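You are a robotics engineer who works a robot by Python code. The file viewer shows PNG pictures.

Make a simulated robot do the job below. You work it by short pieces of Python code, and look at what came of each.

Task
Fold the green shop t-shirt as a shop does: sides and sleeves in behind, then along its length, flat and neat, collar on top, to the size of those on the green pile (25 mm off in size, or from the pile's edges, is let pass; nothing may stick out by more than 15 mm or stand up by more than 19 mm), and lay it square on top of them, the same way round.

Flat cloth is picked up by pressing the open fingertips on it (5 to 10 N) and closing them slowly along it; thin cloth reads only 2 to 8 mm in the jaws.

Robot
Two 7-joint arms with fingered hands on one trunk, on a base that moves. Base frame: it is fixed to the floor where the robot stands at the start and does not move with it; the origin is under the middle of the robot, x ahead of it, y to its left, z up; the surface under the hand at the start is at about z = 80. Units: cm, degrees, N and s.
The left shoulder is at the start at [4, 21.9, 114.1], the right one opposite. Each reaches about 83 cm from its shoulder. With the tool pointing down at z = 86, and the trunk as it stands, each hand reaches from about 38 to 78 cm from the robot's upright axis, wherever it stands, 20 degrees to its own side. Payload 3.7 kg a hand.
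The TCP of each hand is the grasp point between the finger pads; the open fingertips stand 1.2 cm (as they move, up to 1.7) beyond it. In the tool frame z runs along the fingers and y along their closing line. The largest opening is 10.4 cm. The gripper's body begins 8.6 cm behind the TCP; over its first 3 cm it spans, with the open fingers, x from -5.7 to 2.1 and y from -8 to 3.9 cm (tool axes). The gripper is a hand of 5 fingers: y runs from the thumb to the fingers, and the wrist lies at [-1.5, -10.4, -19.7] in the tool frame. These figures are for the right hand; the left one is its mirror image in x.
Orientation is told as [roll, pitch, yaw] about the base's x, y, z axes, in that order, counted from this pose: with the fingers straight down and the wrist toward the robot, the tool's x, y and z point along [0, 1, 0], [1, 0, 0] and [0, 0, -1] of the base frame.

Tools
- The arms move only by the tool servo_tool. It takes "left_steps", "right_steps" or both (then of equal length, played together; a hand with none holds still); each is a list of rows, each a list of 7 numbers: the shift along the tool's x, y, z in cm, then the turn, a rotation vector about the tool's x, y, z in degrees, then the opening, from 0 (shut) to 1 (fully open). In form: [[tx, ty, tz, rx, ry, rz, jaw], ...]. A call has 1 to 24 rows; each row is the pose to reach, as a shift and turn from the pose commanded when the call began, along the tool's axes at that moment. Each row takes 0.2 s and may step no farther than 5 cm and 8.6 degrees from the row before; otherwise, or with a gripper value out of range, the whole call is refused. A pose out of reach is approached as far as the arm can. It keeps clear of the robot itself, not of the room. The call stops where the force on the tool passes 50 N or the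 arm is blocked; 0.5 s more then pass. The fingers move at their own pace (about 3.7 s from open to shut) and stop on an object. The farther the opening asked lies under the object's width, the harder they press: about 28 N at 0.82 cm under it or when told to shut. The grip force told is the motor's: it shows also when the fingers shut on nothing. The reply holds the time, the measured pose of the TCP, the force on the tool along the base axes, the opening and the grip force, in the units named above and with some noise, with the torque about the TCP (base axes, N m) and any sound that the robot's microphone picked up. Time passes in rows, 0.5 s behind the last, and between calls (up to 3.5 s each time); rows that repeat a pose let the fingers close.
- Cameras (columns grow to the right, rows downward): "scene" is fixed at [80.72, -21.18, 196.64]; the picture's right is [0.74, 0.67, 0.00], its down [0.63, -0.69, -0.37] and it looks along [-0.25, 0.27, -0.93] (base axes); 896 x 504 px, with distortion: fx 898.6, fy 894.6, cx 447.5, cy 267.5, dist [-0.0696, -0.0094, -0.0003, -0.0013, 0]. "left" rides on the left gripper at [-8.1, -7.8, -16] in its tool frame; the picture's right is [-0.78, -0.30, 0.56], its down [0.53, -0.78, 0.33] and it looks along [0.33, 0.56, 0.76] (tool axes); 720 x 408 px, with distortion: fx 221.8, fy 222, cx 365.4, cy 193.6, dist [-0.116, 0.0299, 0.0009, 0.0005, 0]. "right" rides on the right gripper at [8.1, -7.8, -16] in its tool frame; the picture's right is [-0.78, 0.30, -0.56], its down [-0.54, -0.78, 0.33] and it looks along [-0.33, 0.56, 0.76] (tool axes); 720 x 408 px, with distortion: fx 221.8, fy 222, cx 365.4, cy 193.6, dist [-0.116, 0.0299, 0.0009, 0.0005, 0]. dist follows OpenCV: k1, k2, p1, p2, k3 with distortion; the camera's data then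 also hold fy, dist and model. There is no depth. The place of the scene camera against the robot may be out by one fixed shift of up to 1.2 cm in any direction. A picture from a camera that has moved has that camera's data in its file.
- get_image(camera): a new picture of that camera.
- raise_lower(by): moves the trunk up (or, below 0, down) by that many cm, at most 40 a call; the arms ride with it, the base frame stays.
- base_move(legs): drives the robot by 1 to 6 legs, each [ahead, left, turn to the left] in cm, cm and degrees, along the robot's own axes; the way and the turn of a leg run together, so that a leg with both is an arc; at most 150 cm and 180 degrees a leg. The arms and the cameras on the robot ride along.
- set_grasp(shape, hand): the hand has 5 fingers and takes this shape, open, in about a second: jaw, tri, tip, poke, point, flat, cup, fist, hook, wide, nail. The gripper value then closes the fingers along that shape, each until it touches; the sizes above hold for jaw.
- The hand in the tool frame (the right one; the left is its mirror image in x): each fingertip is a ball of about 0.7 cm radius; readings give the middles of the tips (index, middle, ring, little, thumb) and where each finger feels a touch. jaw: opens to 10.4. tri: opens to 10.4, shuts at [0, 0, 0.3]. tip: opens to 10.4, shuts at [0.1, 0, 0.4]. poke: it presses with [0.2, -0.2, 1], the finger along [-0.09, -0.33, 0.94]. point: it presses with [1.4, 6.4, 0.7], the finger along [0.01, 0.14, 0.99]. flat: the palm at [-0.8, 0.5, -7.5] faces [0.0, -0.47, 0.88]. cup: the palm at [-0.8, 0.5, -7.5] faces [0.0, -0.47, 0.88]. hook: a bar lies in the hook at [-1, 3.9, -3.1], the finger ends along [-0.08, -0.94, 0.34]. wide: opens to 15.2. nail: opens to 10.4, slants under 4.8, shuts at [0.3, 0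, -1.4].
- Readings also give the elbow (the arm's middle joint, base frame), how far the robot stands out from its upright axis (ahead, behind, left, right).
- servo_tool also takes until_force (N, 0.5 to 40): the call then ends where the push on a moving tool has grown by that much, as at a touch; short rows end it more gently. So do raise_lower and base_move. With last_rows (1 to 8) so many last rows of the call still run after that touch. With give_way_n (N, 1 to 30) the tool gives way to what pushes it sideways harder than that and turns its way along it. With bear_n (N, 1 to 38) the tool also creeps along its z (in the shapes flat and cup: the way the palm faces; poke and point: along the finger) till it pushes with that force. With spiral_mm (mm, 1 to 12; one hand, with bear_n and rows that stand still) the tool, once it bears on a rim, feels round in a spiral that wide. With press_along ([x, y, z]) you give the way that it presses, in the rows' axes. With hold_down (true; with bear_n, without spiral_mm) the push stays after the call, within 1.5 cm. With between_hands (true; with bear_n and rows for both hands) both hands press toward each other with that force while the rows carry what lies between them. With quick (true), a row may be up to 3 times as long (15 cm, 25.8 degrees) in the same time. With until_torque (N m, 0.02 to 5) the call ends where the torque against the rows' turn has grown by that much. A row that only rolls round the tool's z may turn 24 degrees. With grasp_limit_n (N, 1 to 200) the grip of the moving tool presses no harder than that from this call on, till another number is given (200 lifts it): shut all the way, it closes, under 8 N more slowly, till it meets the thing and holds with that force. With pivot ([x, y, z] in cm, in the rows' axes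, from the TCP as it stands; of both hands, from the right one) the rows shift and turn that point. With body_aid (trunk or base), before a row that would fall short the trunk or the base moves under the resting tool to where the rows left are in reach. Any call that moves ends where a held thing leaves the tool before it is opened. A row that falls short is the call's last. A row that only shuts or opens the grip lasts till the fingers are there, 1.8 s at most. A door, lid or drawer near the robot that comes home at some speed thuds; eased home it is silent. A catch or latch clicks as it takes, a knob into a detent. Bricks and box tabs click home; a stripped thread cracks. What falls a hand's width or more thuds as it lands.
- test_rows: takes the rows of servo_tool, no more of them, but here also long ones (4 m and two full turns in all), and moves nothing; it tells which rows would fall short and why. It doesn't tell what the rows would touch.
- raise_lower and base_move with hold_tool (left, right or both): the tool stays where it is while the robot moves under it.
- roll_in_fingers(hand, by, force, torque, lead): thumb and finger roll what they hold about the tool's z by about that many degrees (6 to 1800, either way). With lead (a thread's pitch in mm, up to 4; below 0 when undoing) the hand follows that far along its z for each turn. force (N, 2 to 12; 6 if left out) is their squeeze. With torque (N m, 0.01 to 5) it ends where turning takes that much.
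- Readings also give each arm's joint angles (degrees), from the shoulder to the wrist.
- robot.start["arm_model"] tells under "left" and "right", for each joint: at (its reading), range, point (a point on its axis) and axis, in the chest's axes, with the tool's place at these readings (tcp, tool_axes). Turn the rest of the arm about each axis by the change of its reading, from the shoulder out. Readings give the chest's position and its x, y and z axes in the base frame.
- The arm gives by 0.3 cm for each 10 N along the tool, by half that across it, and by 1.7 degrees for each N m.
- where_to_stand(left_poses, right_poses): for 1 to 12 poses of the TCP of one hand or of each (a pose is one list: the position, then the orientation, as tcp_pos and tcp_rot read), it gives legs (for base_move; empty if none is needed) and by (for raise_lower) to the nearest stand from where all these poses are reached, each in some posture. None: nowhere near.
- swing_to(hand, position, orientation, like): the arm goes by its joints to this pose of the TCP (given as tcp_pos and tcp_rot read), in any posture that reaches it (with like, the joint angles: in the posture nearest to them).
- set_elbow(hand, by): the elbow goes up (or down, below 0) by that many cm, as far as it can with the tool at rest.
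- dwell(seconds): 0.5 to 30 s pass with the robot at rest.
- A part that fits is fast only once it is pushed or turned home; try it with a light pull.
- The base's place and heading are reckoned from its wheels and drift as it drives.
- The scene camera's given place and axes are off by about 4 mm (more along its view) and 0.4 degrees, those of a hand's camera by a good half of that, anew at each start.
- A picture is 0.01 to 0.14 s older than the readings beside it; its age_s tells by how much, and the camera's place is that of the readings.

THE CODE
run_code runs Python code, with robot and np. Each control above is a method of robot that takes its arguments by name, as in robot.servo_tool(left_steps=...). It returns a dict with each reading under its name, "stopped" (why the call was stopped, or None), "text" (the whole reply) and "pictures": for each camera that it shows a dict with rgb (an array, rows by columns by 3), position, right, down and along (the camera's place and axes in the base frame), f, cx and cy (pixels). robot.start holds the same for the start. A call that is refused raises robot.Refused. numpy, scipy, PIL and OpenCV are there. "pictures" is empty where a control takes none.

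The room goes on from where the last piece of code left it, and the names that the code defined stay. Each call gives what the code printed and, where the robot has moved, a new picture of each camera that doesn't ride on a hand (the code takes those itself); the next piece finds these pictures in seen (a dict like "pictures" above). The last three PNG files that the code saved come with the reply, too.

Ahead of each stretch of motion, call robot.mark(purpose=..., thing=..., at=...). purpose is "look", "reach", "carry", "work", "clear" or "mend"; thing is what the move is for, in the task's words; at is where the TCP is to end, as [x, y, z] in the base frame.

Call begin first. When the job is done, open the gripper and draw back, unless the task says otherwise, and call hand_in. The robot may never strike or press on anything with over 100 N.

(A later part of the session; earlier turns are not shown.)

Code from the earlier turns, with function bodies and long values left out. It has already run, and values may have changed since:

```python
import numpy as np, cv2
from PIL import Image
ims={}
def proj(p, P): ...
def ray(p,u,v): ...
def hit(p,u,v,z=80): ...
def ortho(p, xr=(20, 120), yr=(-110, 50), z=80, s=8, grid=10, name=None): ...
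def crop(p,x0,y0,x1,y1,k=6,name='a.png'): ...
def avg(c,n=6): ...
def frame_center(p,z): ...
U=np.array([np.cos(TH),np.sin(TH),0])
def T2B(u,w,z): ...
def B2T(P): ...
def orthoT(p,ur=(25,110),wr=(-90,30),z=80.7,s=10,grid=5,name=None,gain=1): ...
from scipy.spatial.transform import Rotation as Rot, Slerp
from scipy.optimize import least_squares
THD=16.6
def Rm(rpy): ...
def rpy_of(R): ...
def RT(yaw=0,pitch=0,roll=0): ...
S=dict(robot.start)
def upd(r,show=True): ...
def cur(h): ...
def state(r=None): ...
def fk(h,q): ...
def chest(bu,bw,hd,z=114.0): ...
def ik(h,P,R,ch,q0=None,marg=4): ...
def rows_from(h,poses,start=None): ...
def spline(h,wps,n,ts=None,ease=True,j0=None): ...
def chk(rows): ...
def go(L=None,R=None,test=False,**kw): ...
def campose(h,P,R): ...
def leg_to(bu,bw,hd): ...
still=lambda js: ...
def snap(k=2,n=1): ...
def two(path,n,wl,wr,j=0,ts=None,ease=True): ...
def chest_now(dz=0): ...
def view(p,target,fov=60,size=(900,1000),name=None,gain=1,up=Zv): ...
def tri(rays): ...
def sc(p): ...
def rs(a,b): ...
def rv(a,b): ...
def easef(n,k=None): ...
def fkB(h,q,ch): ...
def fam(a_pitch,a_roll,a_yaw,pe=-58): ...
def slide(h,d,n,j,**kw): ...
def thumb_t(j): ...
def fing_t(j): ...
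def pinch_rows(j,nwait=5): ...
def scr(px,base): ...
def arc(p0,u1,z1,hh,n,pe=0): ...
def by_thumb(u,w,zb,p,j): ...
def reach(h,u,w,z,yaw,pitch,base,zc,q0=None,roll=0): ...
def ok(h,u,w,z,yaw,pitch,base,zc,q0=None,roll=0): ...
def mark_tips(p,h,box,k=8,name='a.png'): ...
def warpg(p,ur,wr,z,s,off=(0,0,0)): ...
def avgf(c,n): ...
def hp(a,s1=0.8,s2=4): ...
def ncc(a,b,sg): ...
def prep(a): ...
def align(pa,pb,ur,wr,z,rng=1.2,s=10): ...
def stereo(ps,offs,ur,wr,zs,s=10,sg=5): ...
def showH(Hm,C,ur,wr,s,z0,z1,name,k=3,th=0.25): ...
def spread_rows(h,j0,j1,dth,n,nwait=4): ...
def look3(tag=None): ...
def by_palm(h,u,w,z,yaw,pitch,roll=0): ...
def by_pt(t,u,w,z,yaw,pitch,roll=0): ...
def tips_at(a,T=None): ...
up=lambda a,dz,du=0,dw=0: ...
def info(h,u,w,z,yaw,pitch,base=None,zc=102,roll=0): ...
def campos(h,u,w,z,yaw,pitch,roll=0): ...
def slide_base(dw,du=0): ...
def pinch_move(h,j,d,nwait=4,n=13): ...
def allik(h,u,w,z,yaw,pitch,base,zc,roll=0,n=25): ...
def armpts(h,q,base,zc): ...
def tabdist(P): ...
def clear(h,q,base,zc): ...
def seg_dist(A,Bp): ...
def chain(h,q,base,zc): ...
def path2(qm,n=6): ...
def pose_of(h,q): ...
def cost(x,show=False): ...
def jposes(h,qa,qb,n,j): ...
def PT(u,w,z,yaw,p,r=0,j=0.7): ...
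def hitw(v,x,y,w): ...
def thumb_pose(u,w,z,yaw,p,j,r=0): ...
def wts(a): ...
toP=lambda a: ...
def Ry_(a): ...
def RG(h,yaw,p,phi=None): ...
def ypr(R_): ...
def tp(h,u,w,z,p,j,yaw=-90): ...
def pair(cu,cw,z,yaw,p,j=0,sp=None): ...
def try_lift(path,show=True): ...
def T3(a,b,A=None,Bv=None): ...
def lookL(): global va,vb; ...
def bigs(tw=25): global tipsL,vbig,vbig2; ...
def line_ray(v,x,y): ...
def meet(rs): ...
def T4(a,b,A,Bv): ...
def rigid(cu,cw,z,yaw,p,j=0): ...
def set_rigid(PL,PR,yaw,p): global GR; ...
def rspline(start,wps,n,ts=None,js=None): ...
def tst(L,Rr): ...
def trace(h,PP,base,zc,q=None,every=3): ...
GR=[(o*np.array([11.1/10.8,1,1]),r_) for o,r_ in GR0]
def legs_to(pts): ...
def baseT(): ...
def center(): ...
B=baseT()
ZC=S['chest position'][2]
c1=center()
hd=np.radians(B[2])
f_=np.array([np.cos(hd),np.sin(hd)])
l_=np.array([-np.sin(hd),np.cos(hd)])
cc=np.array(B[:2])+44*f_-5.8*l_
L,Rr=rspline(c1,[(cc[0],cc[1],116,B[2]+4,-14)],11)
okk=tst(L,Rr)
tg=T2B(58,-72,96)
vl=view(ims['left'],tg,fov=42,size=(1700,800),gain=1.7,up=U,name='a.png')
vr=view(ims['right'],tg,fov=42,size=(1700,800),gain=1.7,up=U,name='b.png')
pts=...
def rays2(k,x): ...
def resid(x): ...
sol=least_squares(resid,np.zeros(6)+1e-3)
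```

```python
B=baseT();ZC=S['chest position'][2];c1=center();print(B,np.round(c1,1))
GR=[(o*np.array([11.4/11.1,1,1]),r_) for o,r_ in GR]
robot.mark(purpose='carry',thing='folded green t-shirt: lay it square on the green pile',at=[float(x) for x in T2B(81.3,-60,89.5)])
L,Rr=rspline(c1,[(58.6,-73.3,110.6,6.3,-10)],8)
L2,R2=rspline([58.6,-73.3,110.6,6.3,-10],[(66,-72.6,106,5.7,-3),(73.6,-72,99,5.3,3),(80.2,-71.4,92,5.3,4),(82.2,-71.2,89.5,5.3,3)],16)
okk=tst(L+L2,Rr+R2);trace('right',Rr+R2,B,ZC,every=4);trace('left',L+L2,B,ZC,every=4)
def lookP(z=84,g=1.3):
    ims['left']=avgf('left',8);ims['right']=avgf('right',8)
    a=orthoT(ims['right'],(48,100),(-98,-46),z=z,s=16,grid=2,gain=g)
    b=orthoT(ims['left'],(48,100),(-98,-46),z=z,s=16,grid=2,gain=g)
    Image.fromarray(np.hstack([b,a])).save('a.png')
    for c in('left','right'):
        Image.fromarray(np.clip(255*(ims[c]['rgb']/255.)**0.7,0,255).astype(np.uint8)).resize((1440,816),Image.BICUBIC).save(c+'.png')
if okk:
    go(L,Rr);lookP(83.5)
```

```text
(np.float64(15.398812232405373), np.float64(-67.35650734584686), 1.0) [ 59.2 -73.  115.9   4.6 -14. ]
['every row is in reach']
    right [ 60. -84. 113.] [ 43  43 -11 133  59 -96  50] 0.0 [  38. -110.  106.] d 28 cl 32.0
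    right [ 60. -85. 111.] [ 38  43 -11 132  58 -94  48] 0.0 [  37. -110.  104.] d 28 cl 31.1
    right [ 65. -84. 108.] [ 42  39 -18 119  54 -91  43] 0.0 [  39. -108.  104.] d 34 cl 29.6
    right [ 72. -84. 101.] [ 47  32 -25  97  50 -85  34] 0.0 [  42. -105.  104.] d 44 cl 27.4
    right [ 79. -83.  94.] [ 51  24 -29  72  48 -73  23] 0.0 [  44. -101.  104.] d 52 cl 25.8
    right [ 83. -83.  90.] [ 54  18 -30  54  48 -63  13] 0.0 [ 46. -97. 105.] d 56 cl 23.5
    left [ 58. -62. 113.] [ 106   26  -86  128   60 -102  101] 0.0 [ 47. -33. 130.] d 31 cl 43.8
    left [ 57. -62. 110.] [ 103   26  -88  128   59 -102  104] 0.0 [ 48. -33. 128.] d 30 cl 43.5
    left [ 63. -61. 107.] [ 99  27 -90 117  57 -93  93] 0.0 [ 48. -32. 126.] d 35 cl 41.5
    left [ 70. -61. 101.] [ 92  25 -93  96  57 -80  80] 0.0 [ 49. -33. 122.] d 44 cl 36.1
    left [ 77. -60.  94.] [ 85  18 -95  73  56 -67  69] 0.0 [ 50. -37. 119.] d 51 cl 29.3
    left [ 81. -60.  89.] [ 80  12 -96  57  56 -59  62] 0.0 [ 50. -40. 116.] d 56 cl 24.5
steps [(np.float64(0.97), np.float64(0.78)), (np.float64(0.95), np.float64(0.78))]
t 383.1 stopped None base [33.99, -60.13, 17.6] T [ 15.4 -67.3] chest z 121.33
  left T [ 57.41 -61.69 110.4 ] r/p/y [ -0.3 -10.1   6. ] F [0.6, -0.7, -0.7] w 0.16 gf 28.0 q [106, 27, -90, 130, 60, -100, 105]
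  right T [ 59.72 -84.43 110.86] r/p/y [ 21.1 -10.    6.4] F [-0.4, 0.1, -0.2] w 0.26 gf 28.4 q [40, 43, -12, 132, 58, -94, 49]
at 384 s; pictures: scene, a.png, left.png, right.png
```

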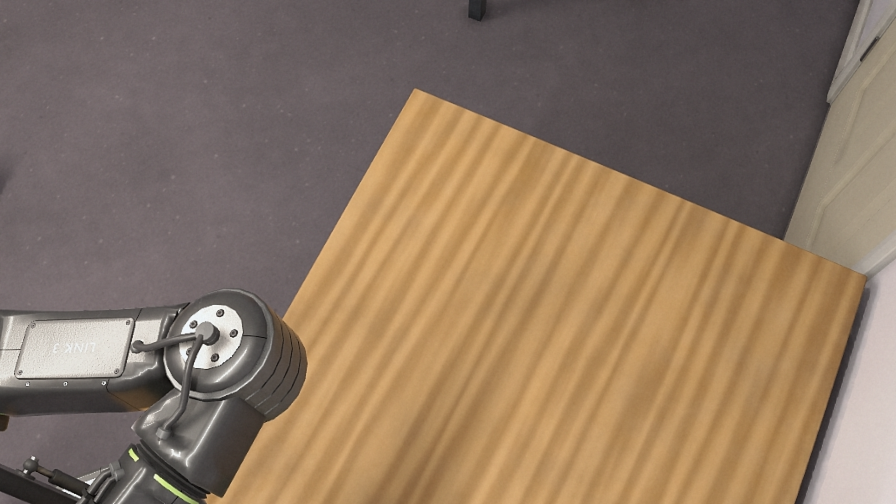

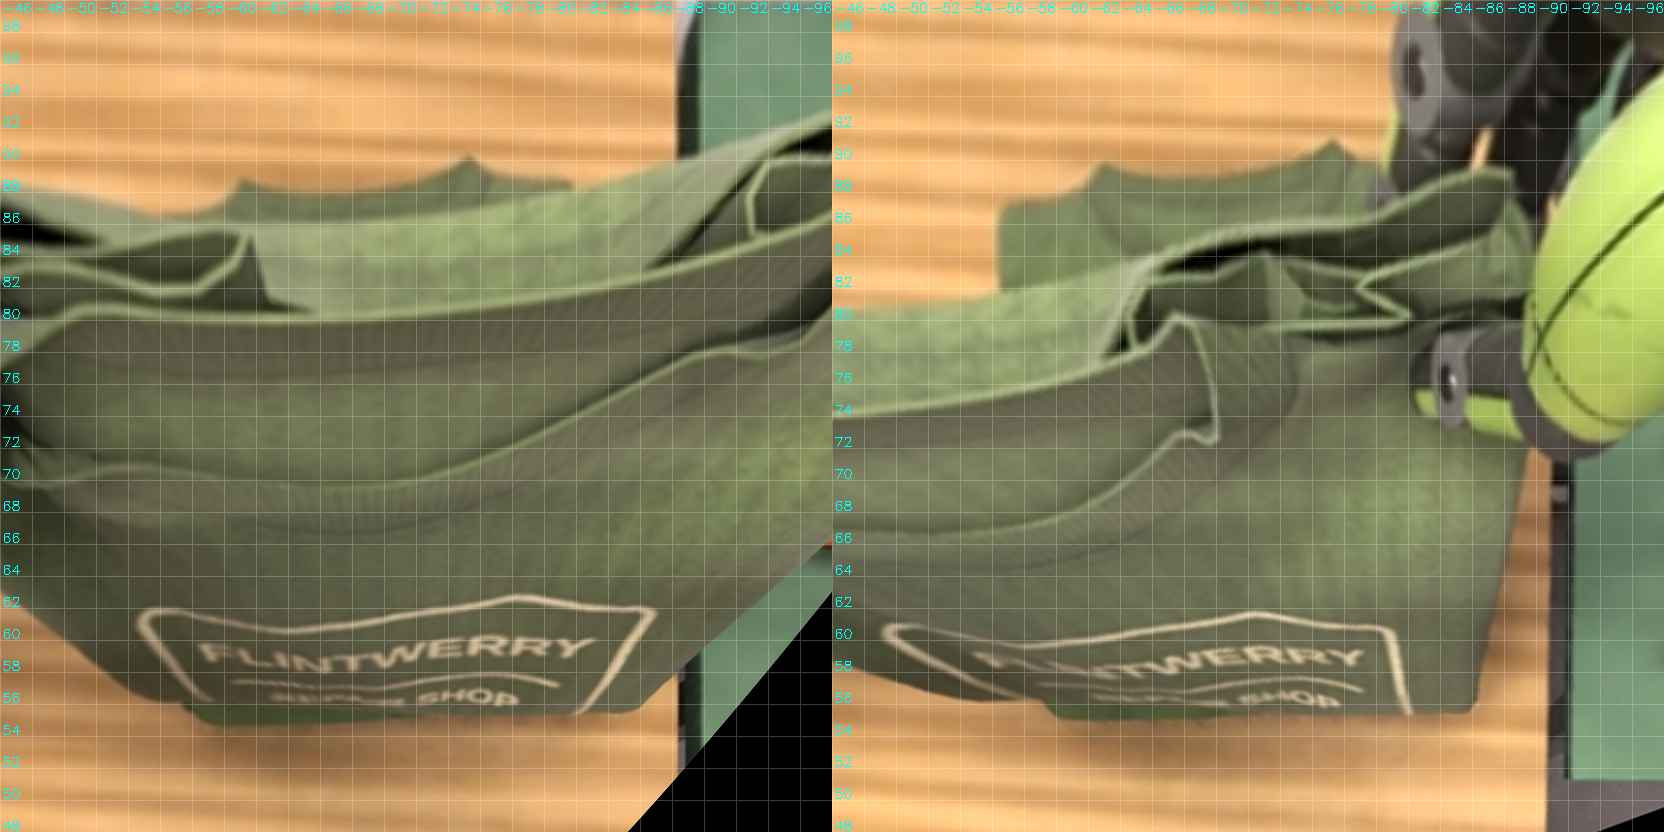

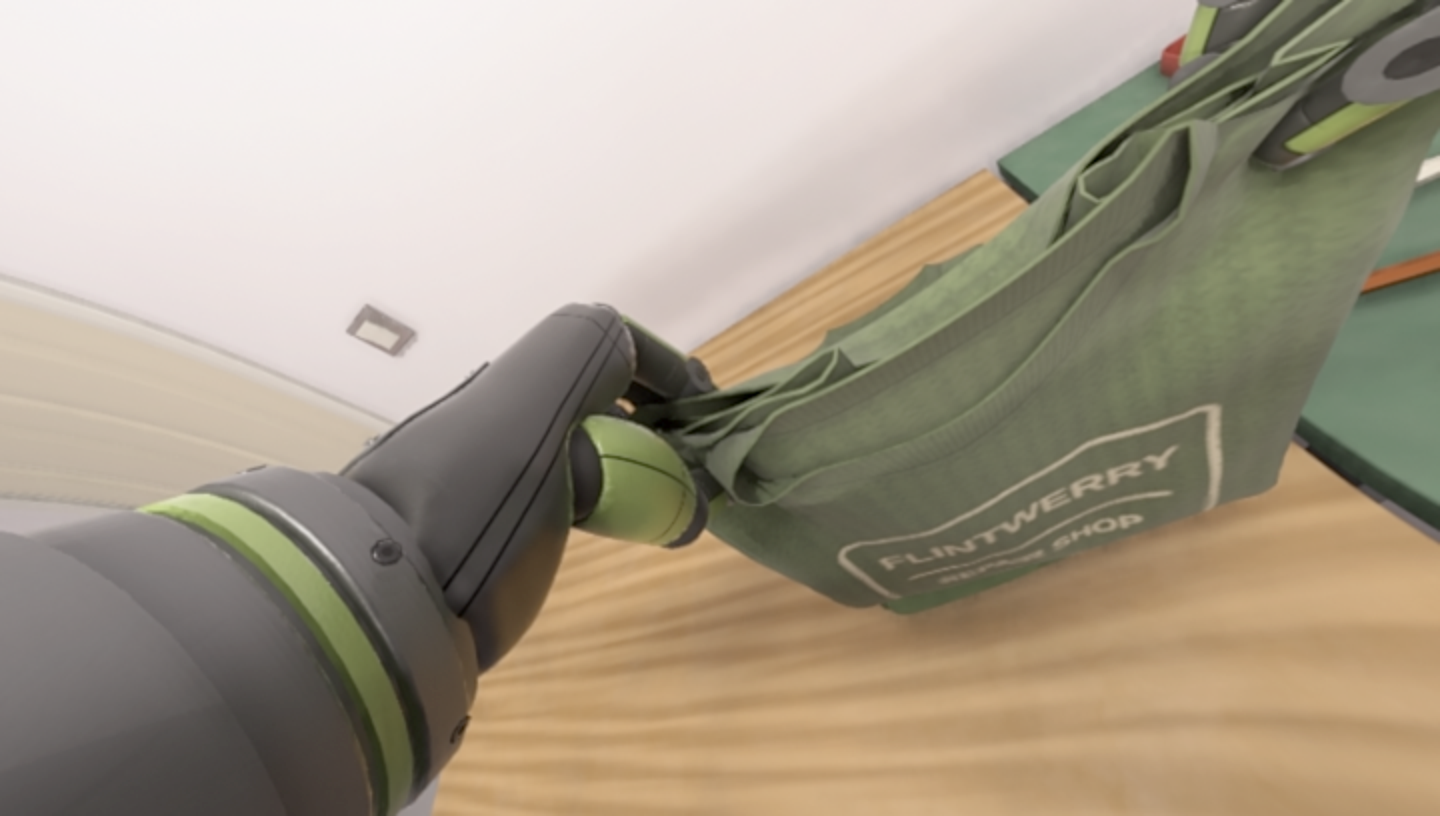

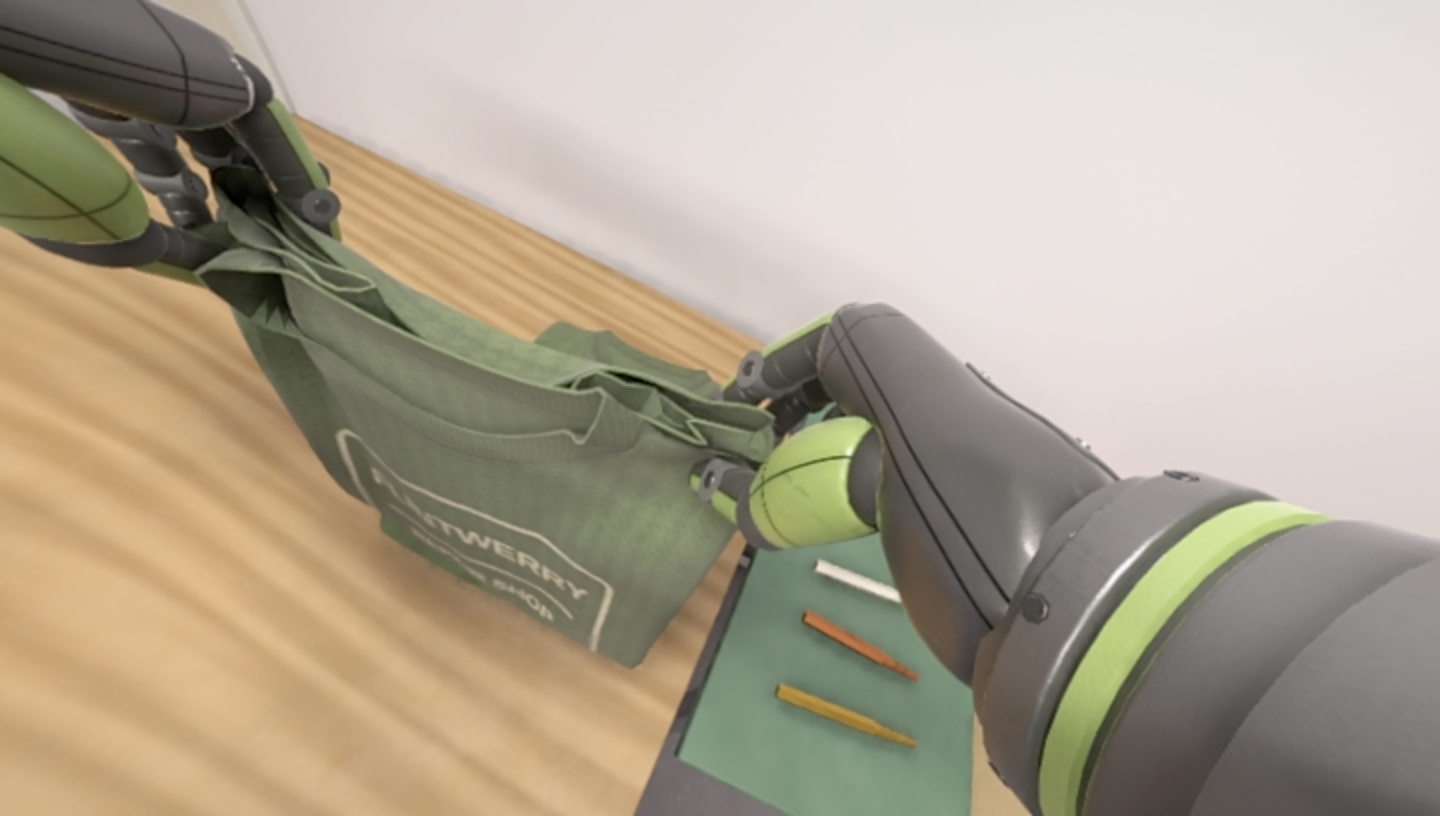

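```python
Lw=[[58.6,-61.6,110.2,6,-8,0,0],[61.8,-61.4,108.6,6,-5,0,0],[67.5,-61.0,103.6,5.8,0,0,0]]
Rw=[[61.3,-84.25,111.6,6.4,-8,21,0],[64.4,-84.05,109.6,6.2,-5,21,0],[70.0,-83.65,104.1,6,0,21,0]]
L=spline('left',Lw,11,ts=[0.2,0.48,1]);Rr=spline('right',Rw,11,ts=[0.2,0.48,1])
if tst(L,Rr):
    go(L,Rr);lookP(84.8)
```

```text
['every row is in reach']
steps [(np.float64(1.84), np.float64(1.35)), (np.float64(1.9), np.float64(1.36))]
t 387.5 stopped None base [33.99, -60.13, 17.6] T [ 15.4 -67.3] chest z 121.34
  left T [ 67.46 -60.9  103.51] r/p/y [ 0.3 -0.1  6.3] F [0.6, -0.9, -0.6] w 0.16 gf 28.9 q [97, 27, -94, 105, 58, -84, 86]
  right T [ 70.   -83.62 104.08] r/p/y [21.  -0.2  6.2] F [-0.4, 0.2, -0.2] w 0.26 gf 28.6 q [47, 34, -24, 105, 53, -87, 37]
at 388 s; pictures: scene, a.png, left.png, right.png
```

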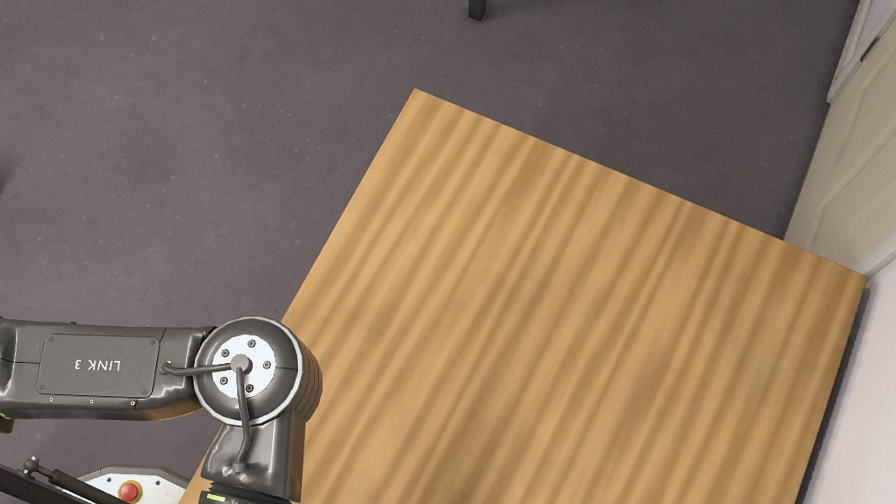

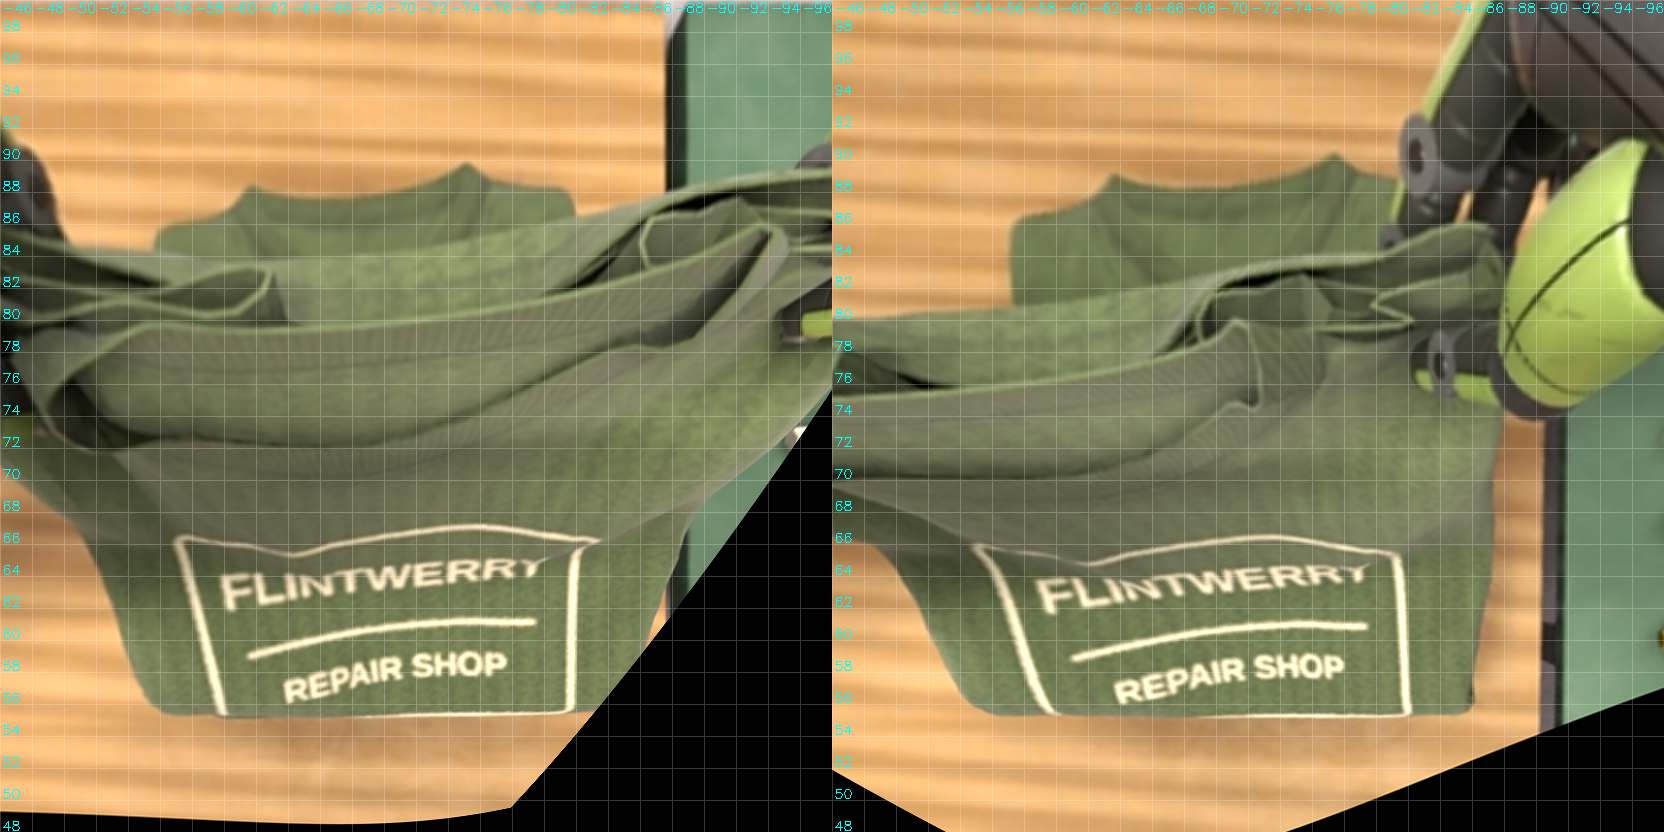

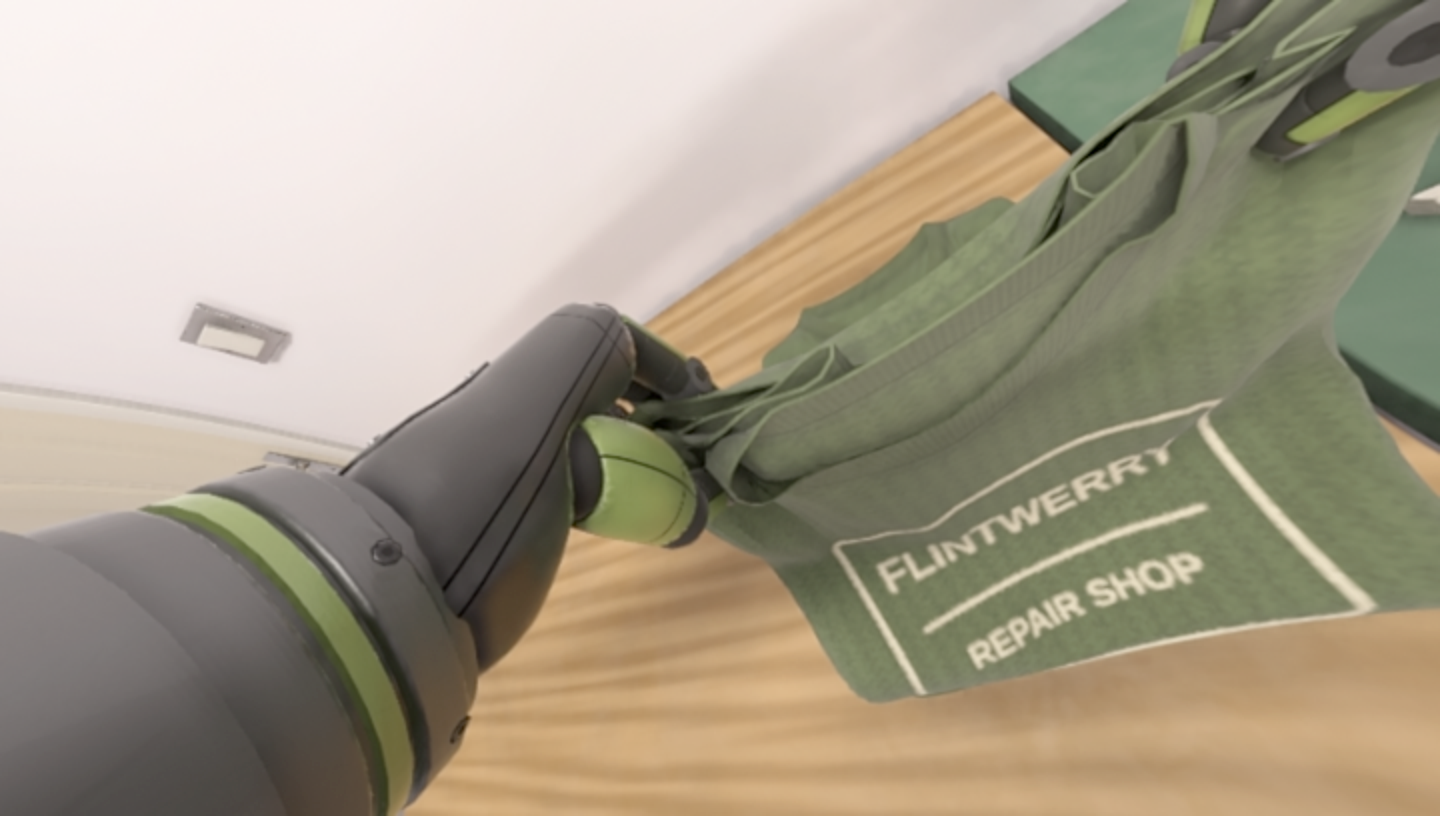

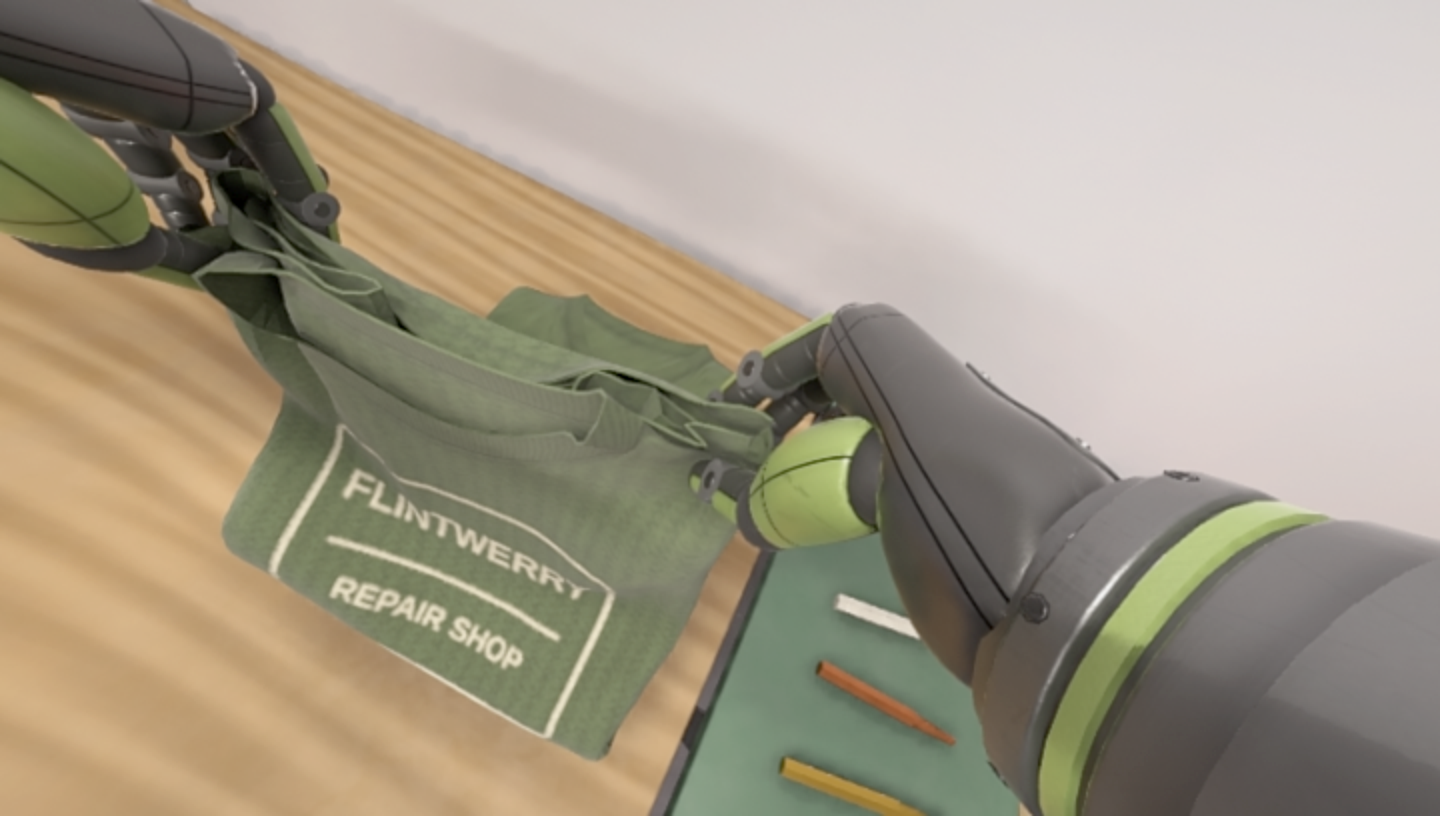

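```python
def oray(p,x,y,z,ur=(48,100),wr=(-98,-46),s=16):
    P_=T2B(ur[1]-y/s,wr[1]-(x%832)/s,z);d=P_-p['position'];return d/np.linalg.norm(d)
def calib(pts,known,epi,z,pl_,pr_,**kw):
    def rs(k,x):
        a,b=pts[k];Rc=Rot.from_rotvec(x[:3],degrees=True).as_matrix();Rh=Rot.from_rotvec(-x[:3],degrees=True).as_matrix()
        return [(pl_['position']-x[3:],Rh@oray(pl_,*a,z,**kw)),(pr_['position']+x[3:],Rc@oray(pr_,*b,z,**kw))]
    def res_(x):
        out=list(x[:3]/0.4)+list(x[3:]/0.2)
        for k,zz in known.items():
            P_,e=tri(rs(k,x));out+=[(P_[2]-zz)/0.3,e/0.08]
        for k in epi: out.append(tri(rs(k,x))[1]/0.05)
        return np.array(out)
    so=least_squares(res_,np.zeros(6)+1e-3);print(so.x.round(2))
    for k in pts: P_,e=tri(rs(k,so.x));print('  ',k,B2T(P_).round(1),round(e,2))
    return so.x
pts={'tipL':((250,184),(1114,174)),'tipR':((466,162),(1335,153)),'farL':((157,232),(1014,220)),
'frTL':((179,539),(976,547)),'frTR':((579,549),(1397,555)),'frBL':((223,712),(1051,712)),'frBR':((570,710),(1407,714)),
'lineL':((249,656),(1073,659)),'lineR':((535,622),(1367,627)),'R':((289,701),(1122,703)),'P':((503,657),(1340,661)),'F':((229,609),(1049,612)),'cornL':((160,711),(987,711))}
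xc=calib(pts,{'tipL':83,'tipR':83},['frTL','frBL','frBR','lineL','lineR','R','P','F'],84.8,ims['left'],ims['right'])
```

```text
[ 0.46  0.41  0.32  0.1   0.35 -0.17]
   tipL [ 90.2 -62.   83.1] 0.06
   tipR [ 91.8 -76.3  82.8] 0.02
   farL [ 86.4 -56.2  84. ] 0.17
   frTL [ 64.9 -60.9  93.5] 0.01
   frTR [ 64.8 -80.9  90.3] 0.02
   frBL [ 56.1 -61.7  89. ] 0.02
   frBR [ 55.9 -81.4  87.4] 0.02
   lineL [ 59.2 -63.3  89.6] 0.02
   lineR [ 61.  -79.1  88.3] 0.01
   R [ 56.6 -65.2  88.1] 0.02
   P [ 59.  -77.5  87.5] 0.01
   F [ 61.7 -62.4  90.3] 0.0
   cornL [ 56.2 -58.4  89.4] 0.01
at 388 s; pictures: none, as the robot has not moved
```

```python
ims['left']=avgf('left',12);ims['right']=avgf('right',12)
PL,_=cur('left');PR,_=cur('right')
a=view(ims['left'],PR+T2B(0,2,2),fov=42,size=(1000,800),gain=2.0);b=view(ims['right'],PR+T2B(0,1,2),fov=42,size=(1000,800),gain=2.0)
Image.fromarray(np.hstack([a['rgb'],b['rgb']])).save('a.png')
c=view(ims['left'],PL+T2B(0,-1,2),fov=42,size=(1000,800),gain=2.0);d_=view(ims['right'],PL+T2B(0,-1,2),fov=32,size=(1000,800),gain=2.0)
Image.fromarray(np.hstack([c['rgb'],d_['rgb']])).save('b.png')
```

```text
at 388 s; pictures: a.png, b.png
```

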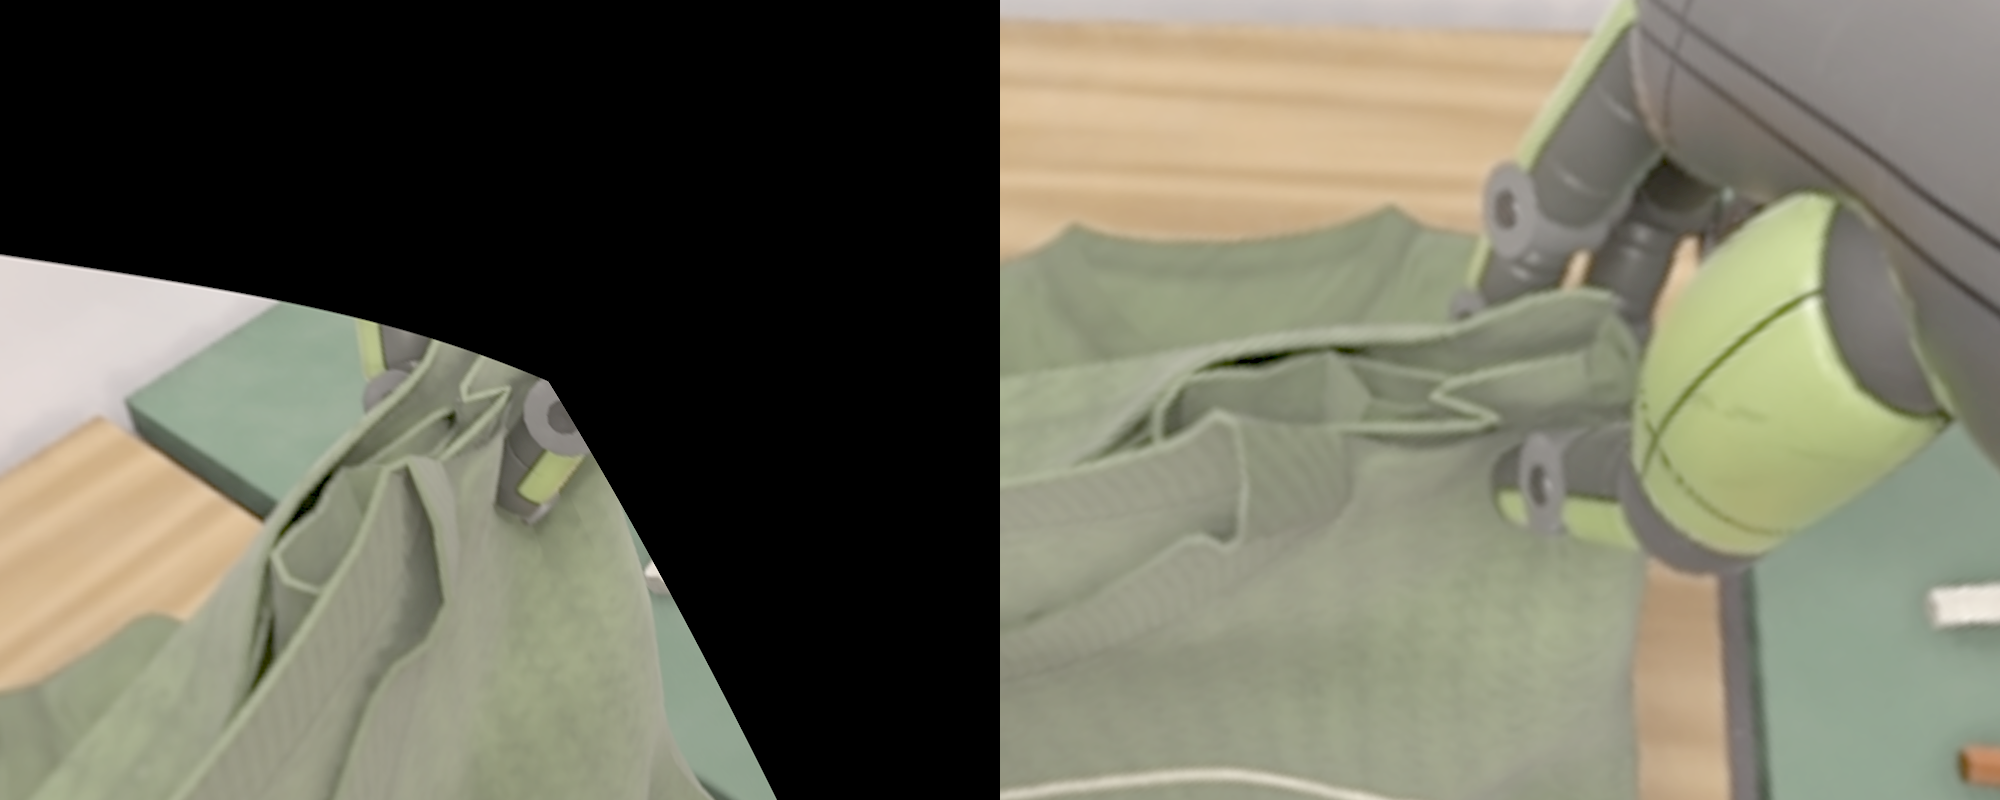

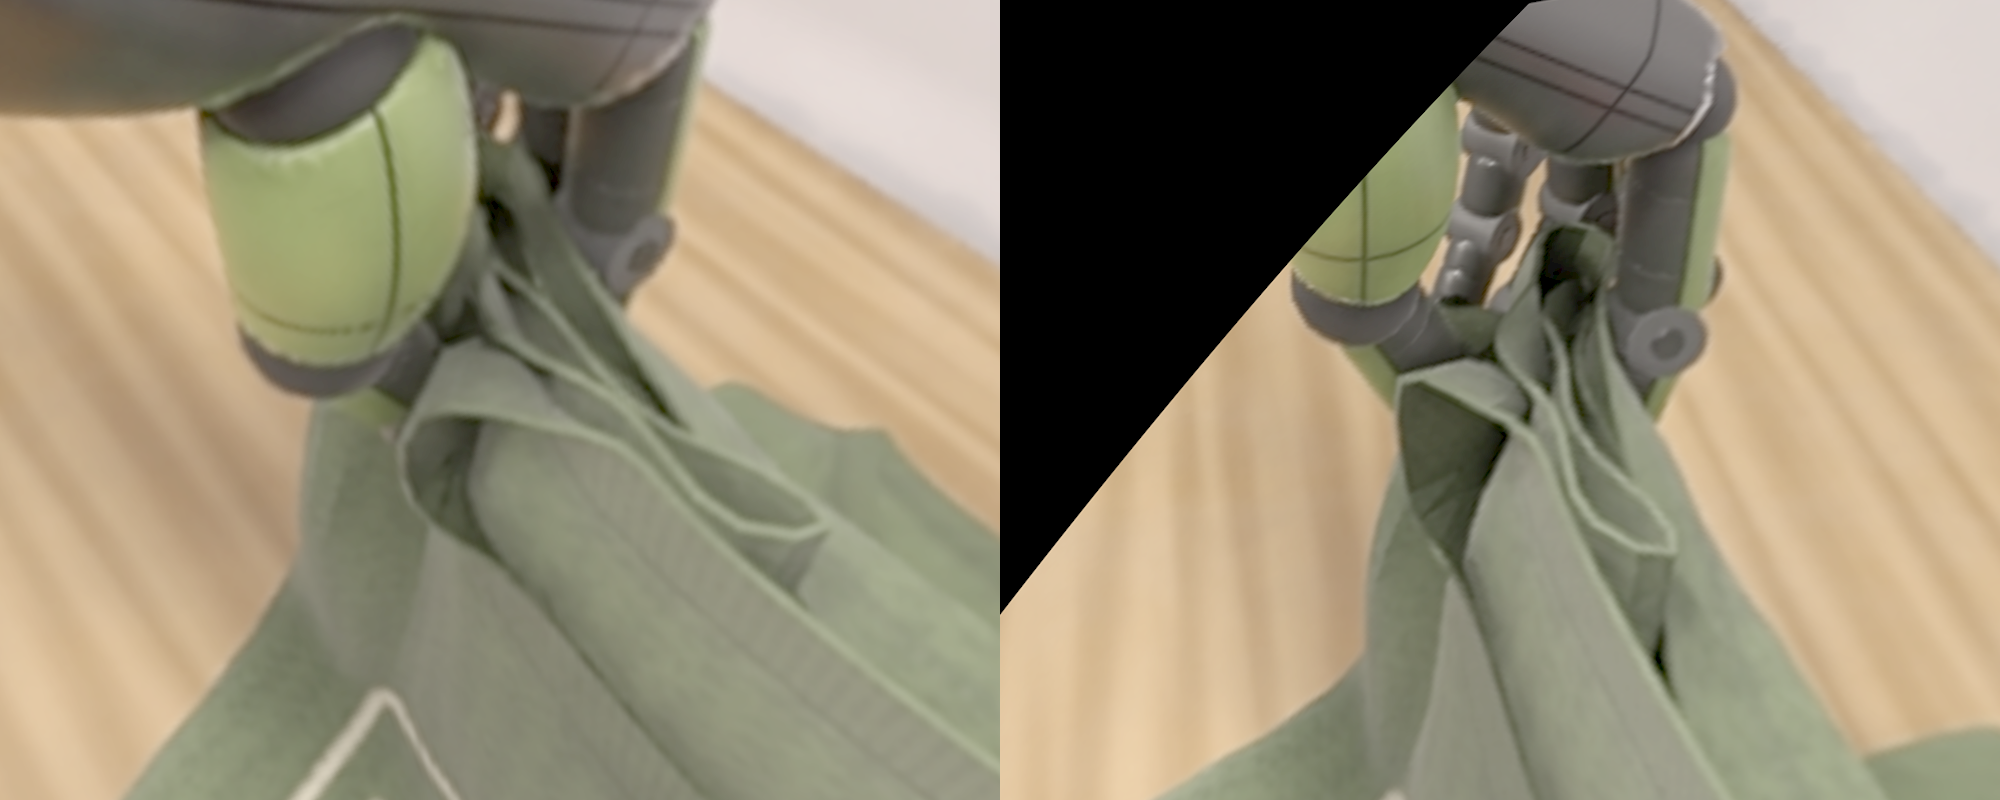

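```python
c1=center();print(np.round(c1,1))
wps=[(73.0,-71.9,99.3,7.4,4),(78.5,-70.7,93.2,7.8,6),(81.2,-70.0,89.8,7.8,5)]
L,Rr=rspline(c1,wps,15)
okk=tst(L,Rr);trace('right',Rr,B,ZC,every=5);trace('left',L,B,ZC,every=5)
rel=rigid(84.8,-69.5,90.2,7.8,-3,0.6);print(tst(L+[rel[0]],Rr+[rel[1]]));trace('right',[rel[1]],B,ZC);trace('left',[rel[0]],B,ZC)
```

```text
[ 6.870e+01 -7.230e+01  1.038e+02  6.300e+00 -1.000e-01]
['every row is in reach']
    right [ 74. -83. 100.] [ 49  30 -27  90  52 -83  30] 0.0 [  43. -104.  104.] d 46 cl 27.5
    right [ 79. -82.  94.] [ 53  23 -31  69  50 -74  20] 0.0 [  45. -100.  105.] d 53 cl 26.3
    right [ 83. -81.  90.] [ 56  17 -32  52  50 -65  12] 0.0 [ 47. -97. 106.] d 57 cl 24.0
    left [ 71. -61. 100.] [ 92  23 -96  92  59 -78  80] 0.0 [ 49. -34. 122.] d 45 cl 34.9
    left [ 76. -60.  94.] [ 86  19 -97  75  59 -69  71] 0.0 [ 50. -37. 119.] d 51 cl 29.4
    left [ 80. -59.  90.] [ 82  14 -98  62  58 -61  66] 0.0 [ 50. -39. 117.] d 54 cl 25.1
['every row is in reach']
True
    right [ 86. -81.  90.] [ 57  14 -30  46  50 -55   5] 0.0 [ 47. -95. 106.] d 58 cl 23.4
    left [ 83. -58.  90.] [  82   13 -100   57   51  -55   69] 0.0 [ 50. -40. 117.] d 55 cl 24.5
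at 388 s; pictures: scene
```

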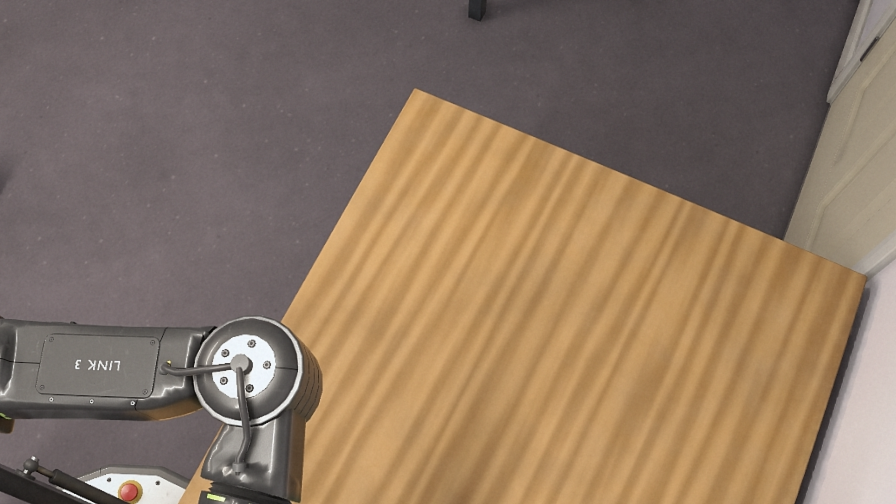

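```python
L,Rr=rspline(c1,[(73.0,-71.9,99.3,7.4,3),(76.2,-71.2,96.0,7.8,3)],9)
if tst(L,Rr):
    go(L,Rr);lookP(85.5)
```

```text
['every row is in reach']
steps [(np.float64(1.7), np.float64(1.11)), (np.float64(1.77), np.float64(1.11))]
t 390.1 stopped None base [33.99, -60.13, 17.6] T [ 15.4 -67.3] chest z 121.29
  left T [ 74.66 -59.95  95.76] r/p/y [-0.2  3.   7.4] F [0.1, -0.9, -0.2] w 0.16 gf 28.4 q [89, 22, -98, 84, 56, -72, 77]
  right T [ 77.66 -82.59  96.25] r/p/y [21.   3.1  7.3] F [-0.2, 0.0, -0.2] w 0.26 gf 28.0 q [50, 26, -30, 79, 50, -76, 24]
at 390 s; pictures: scene, a.png, left.png, right.png
```

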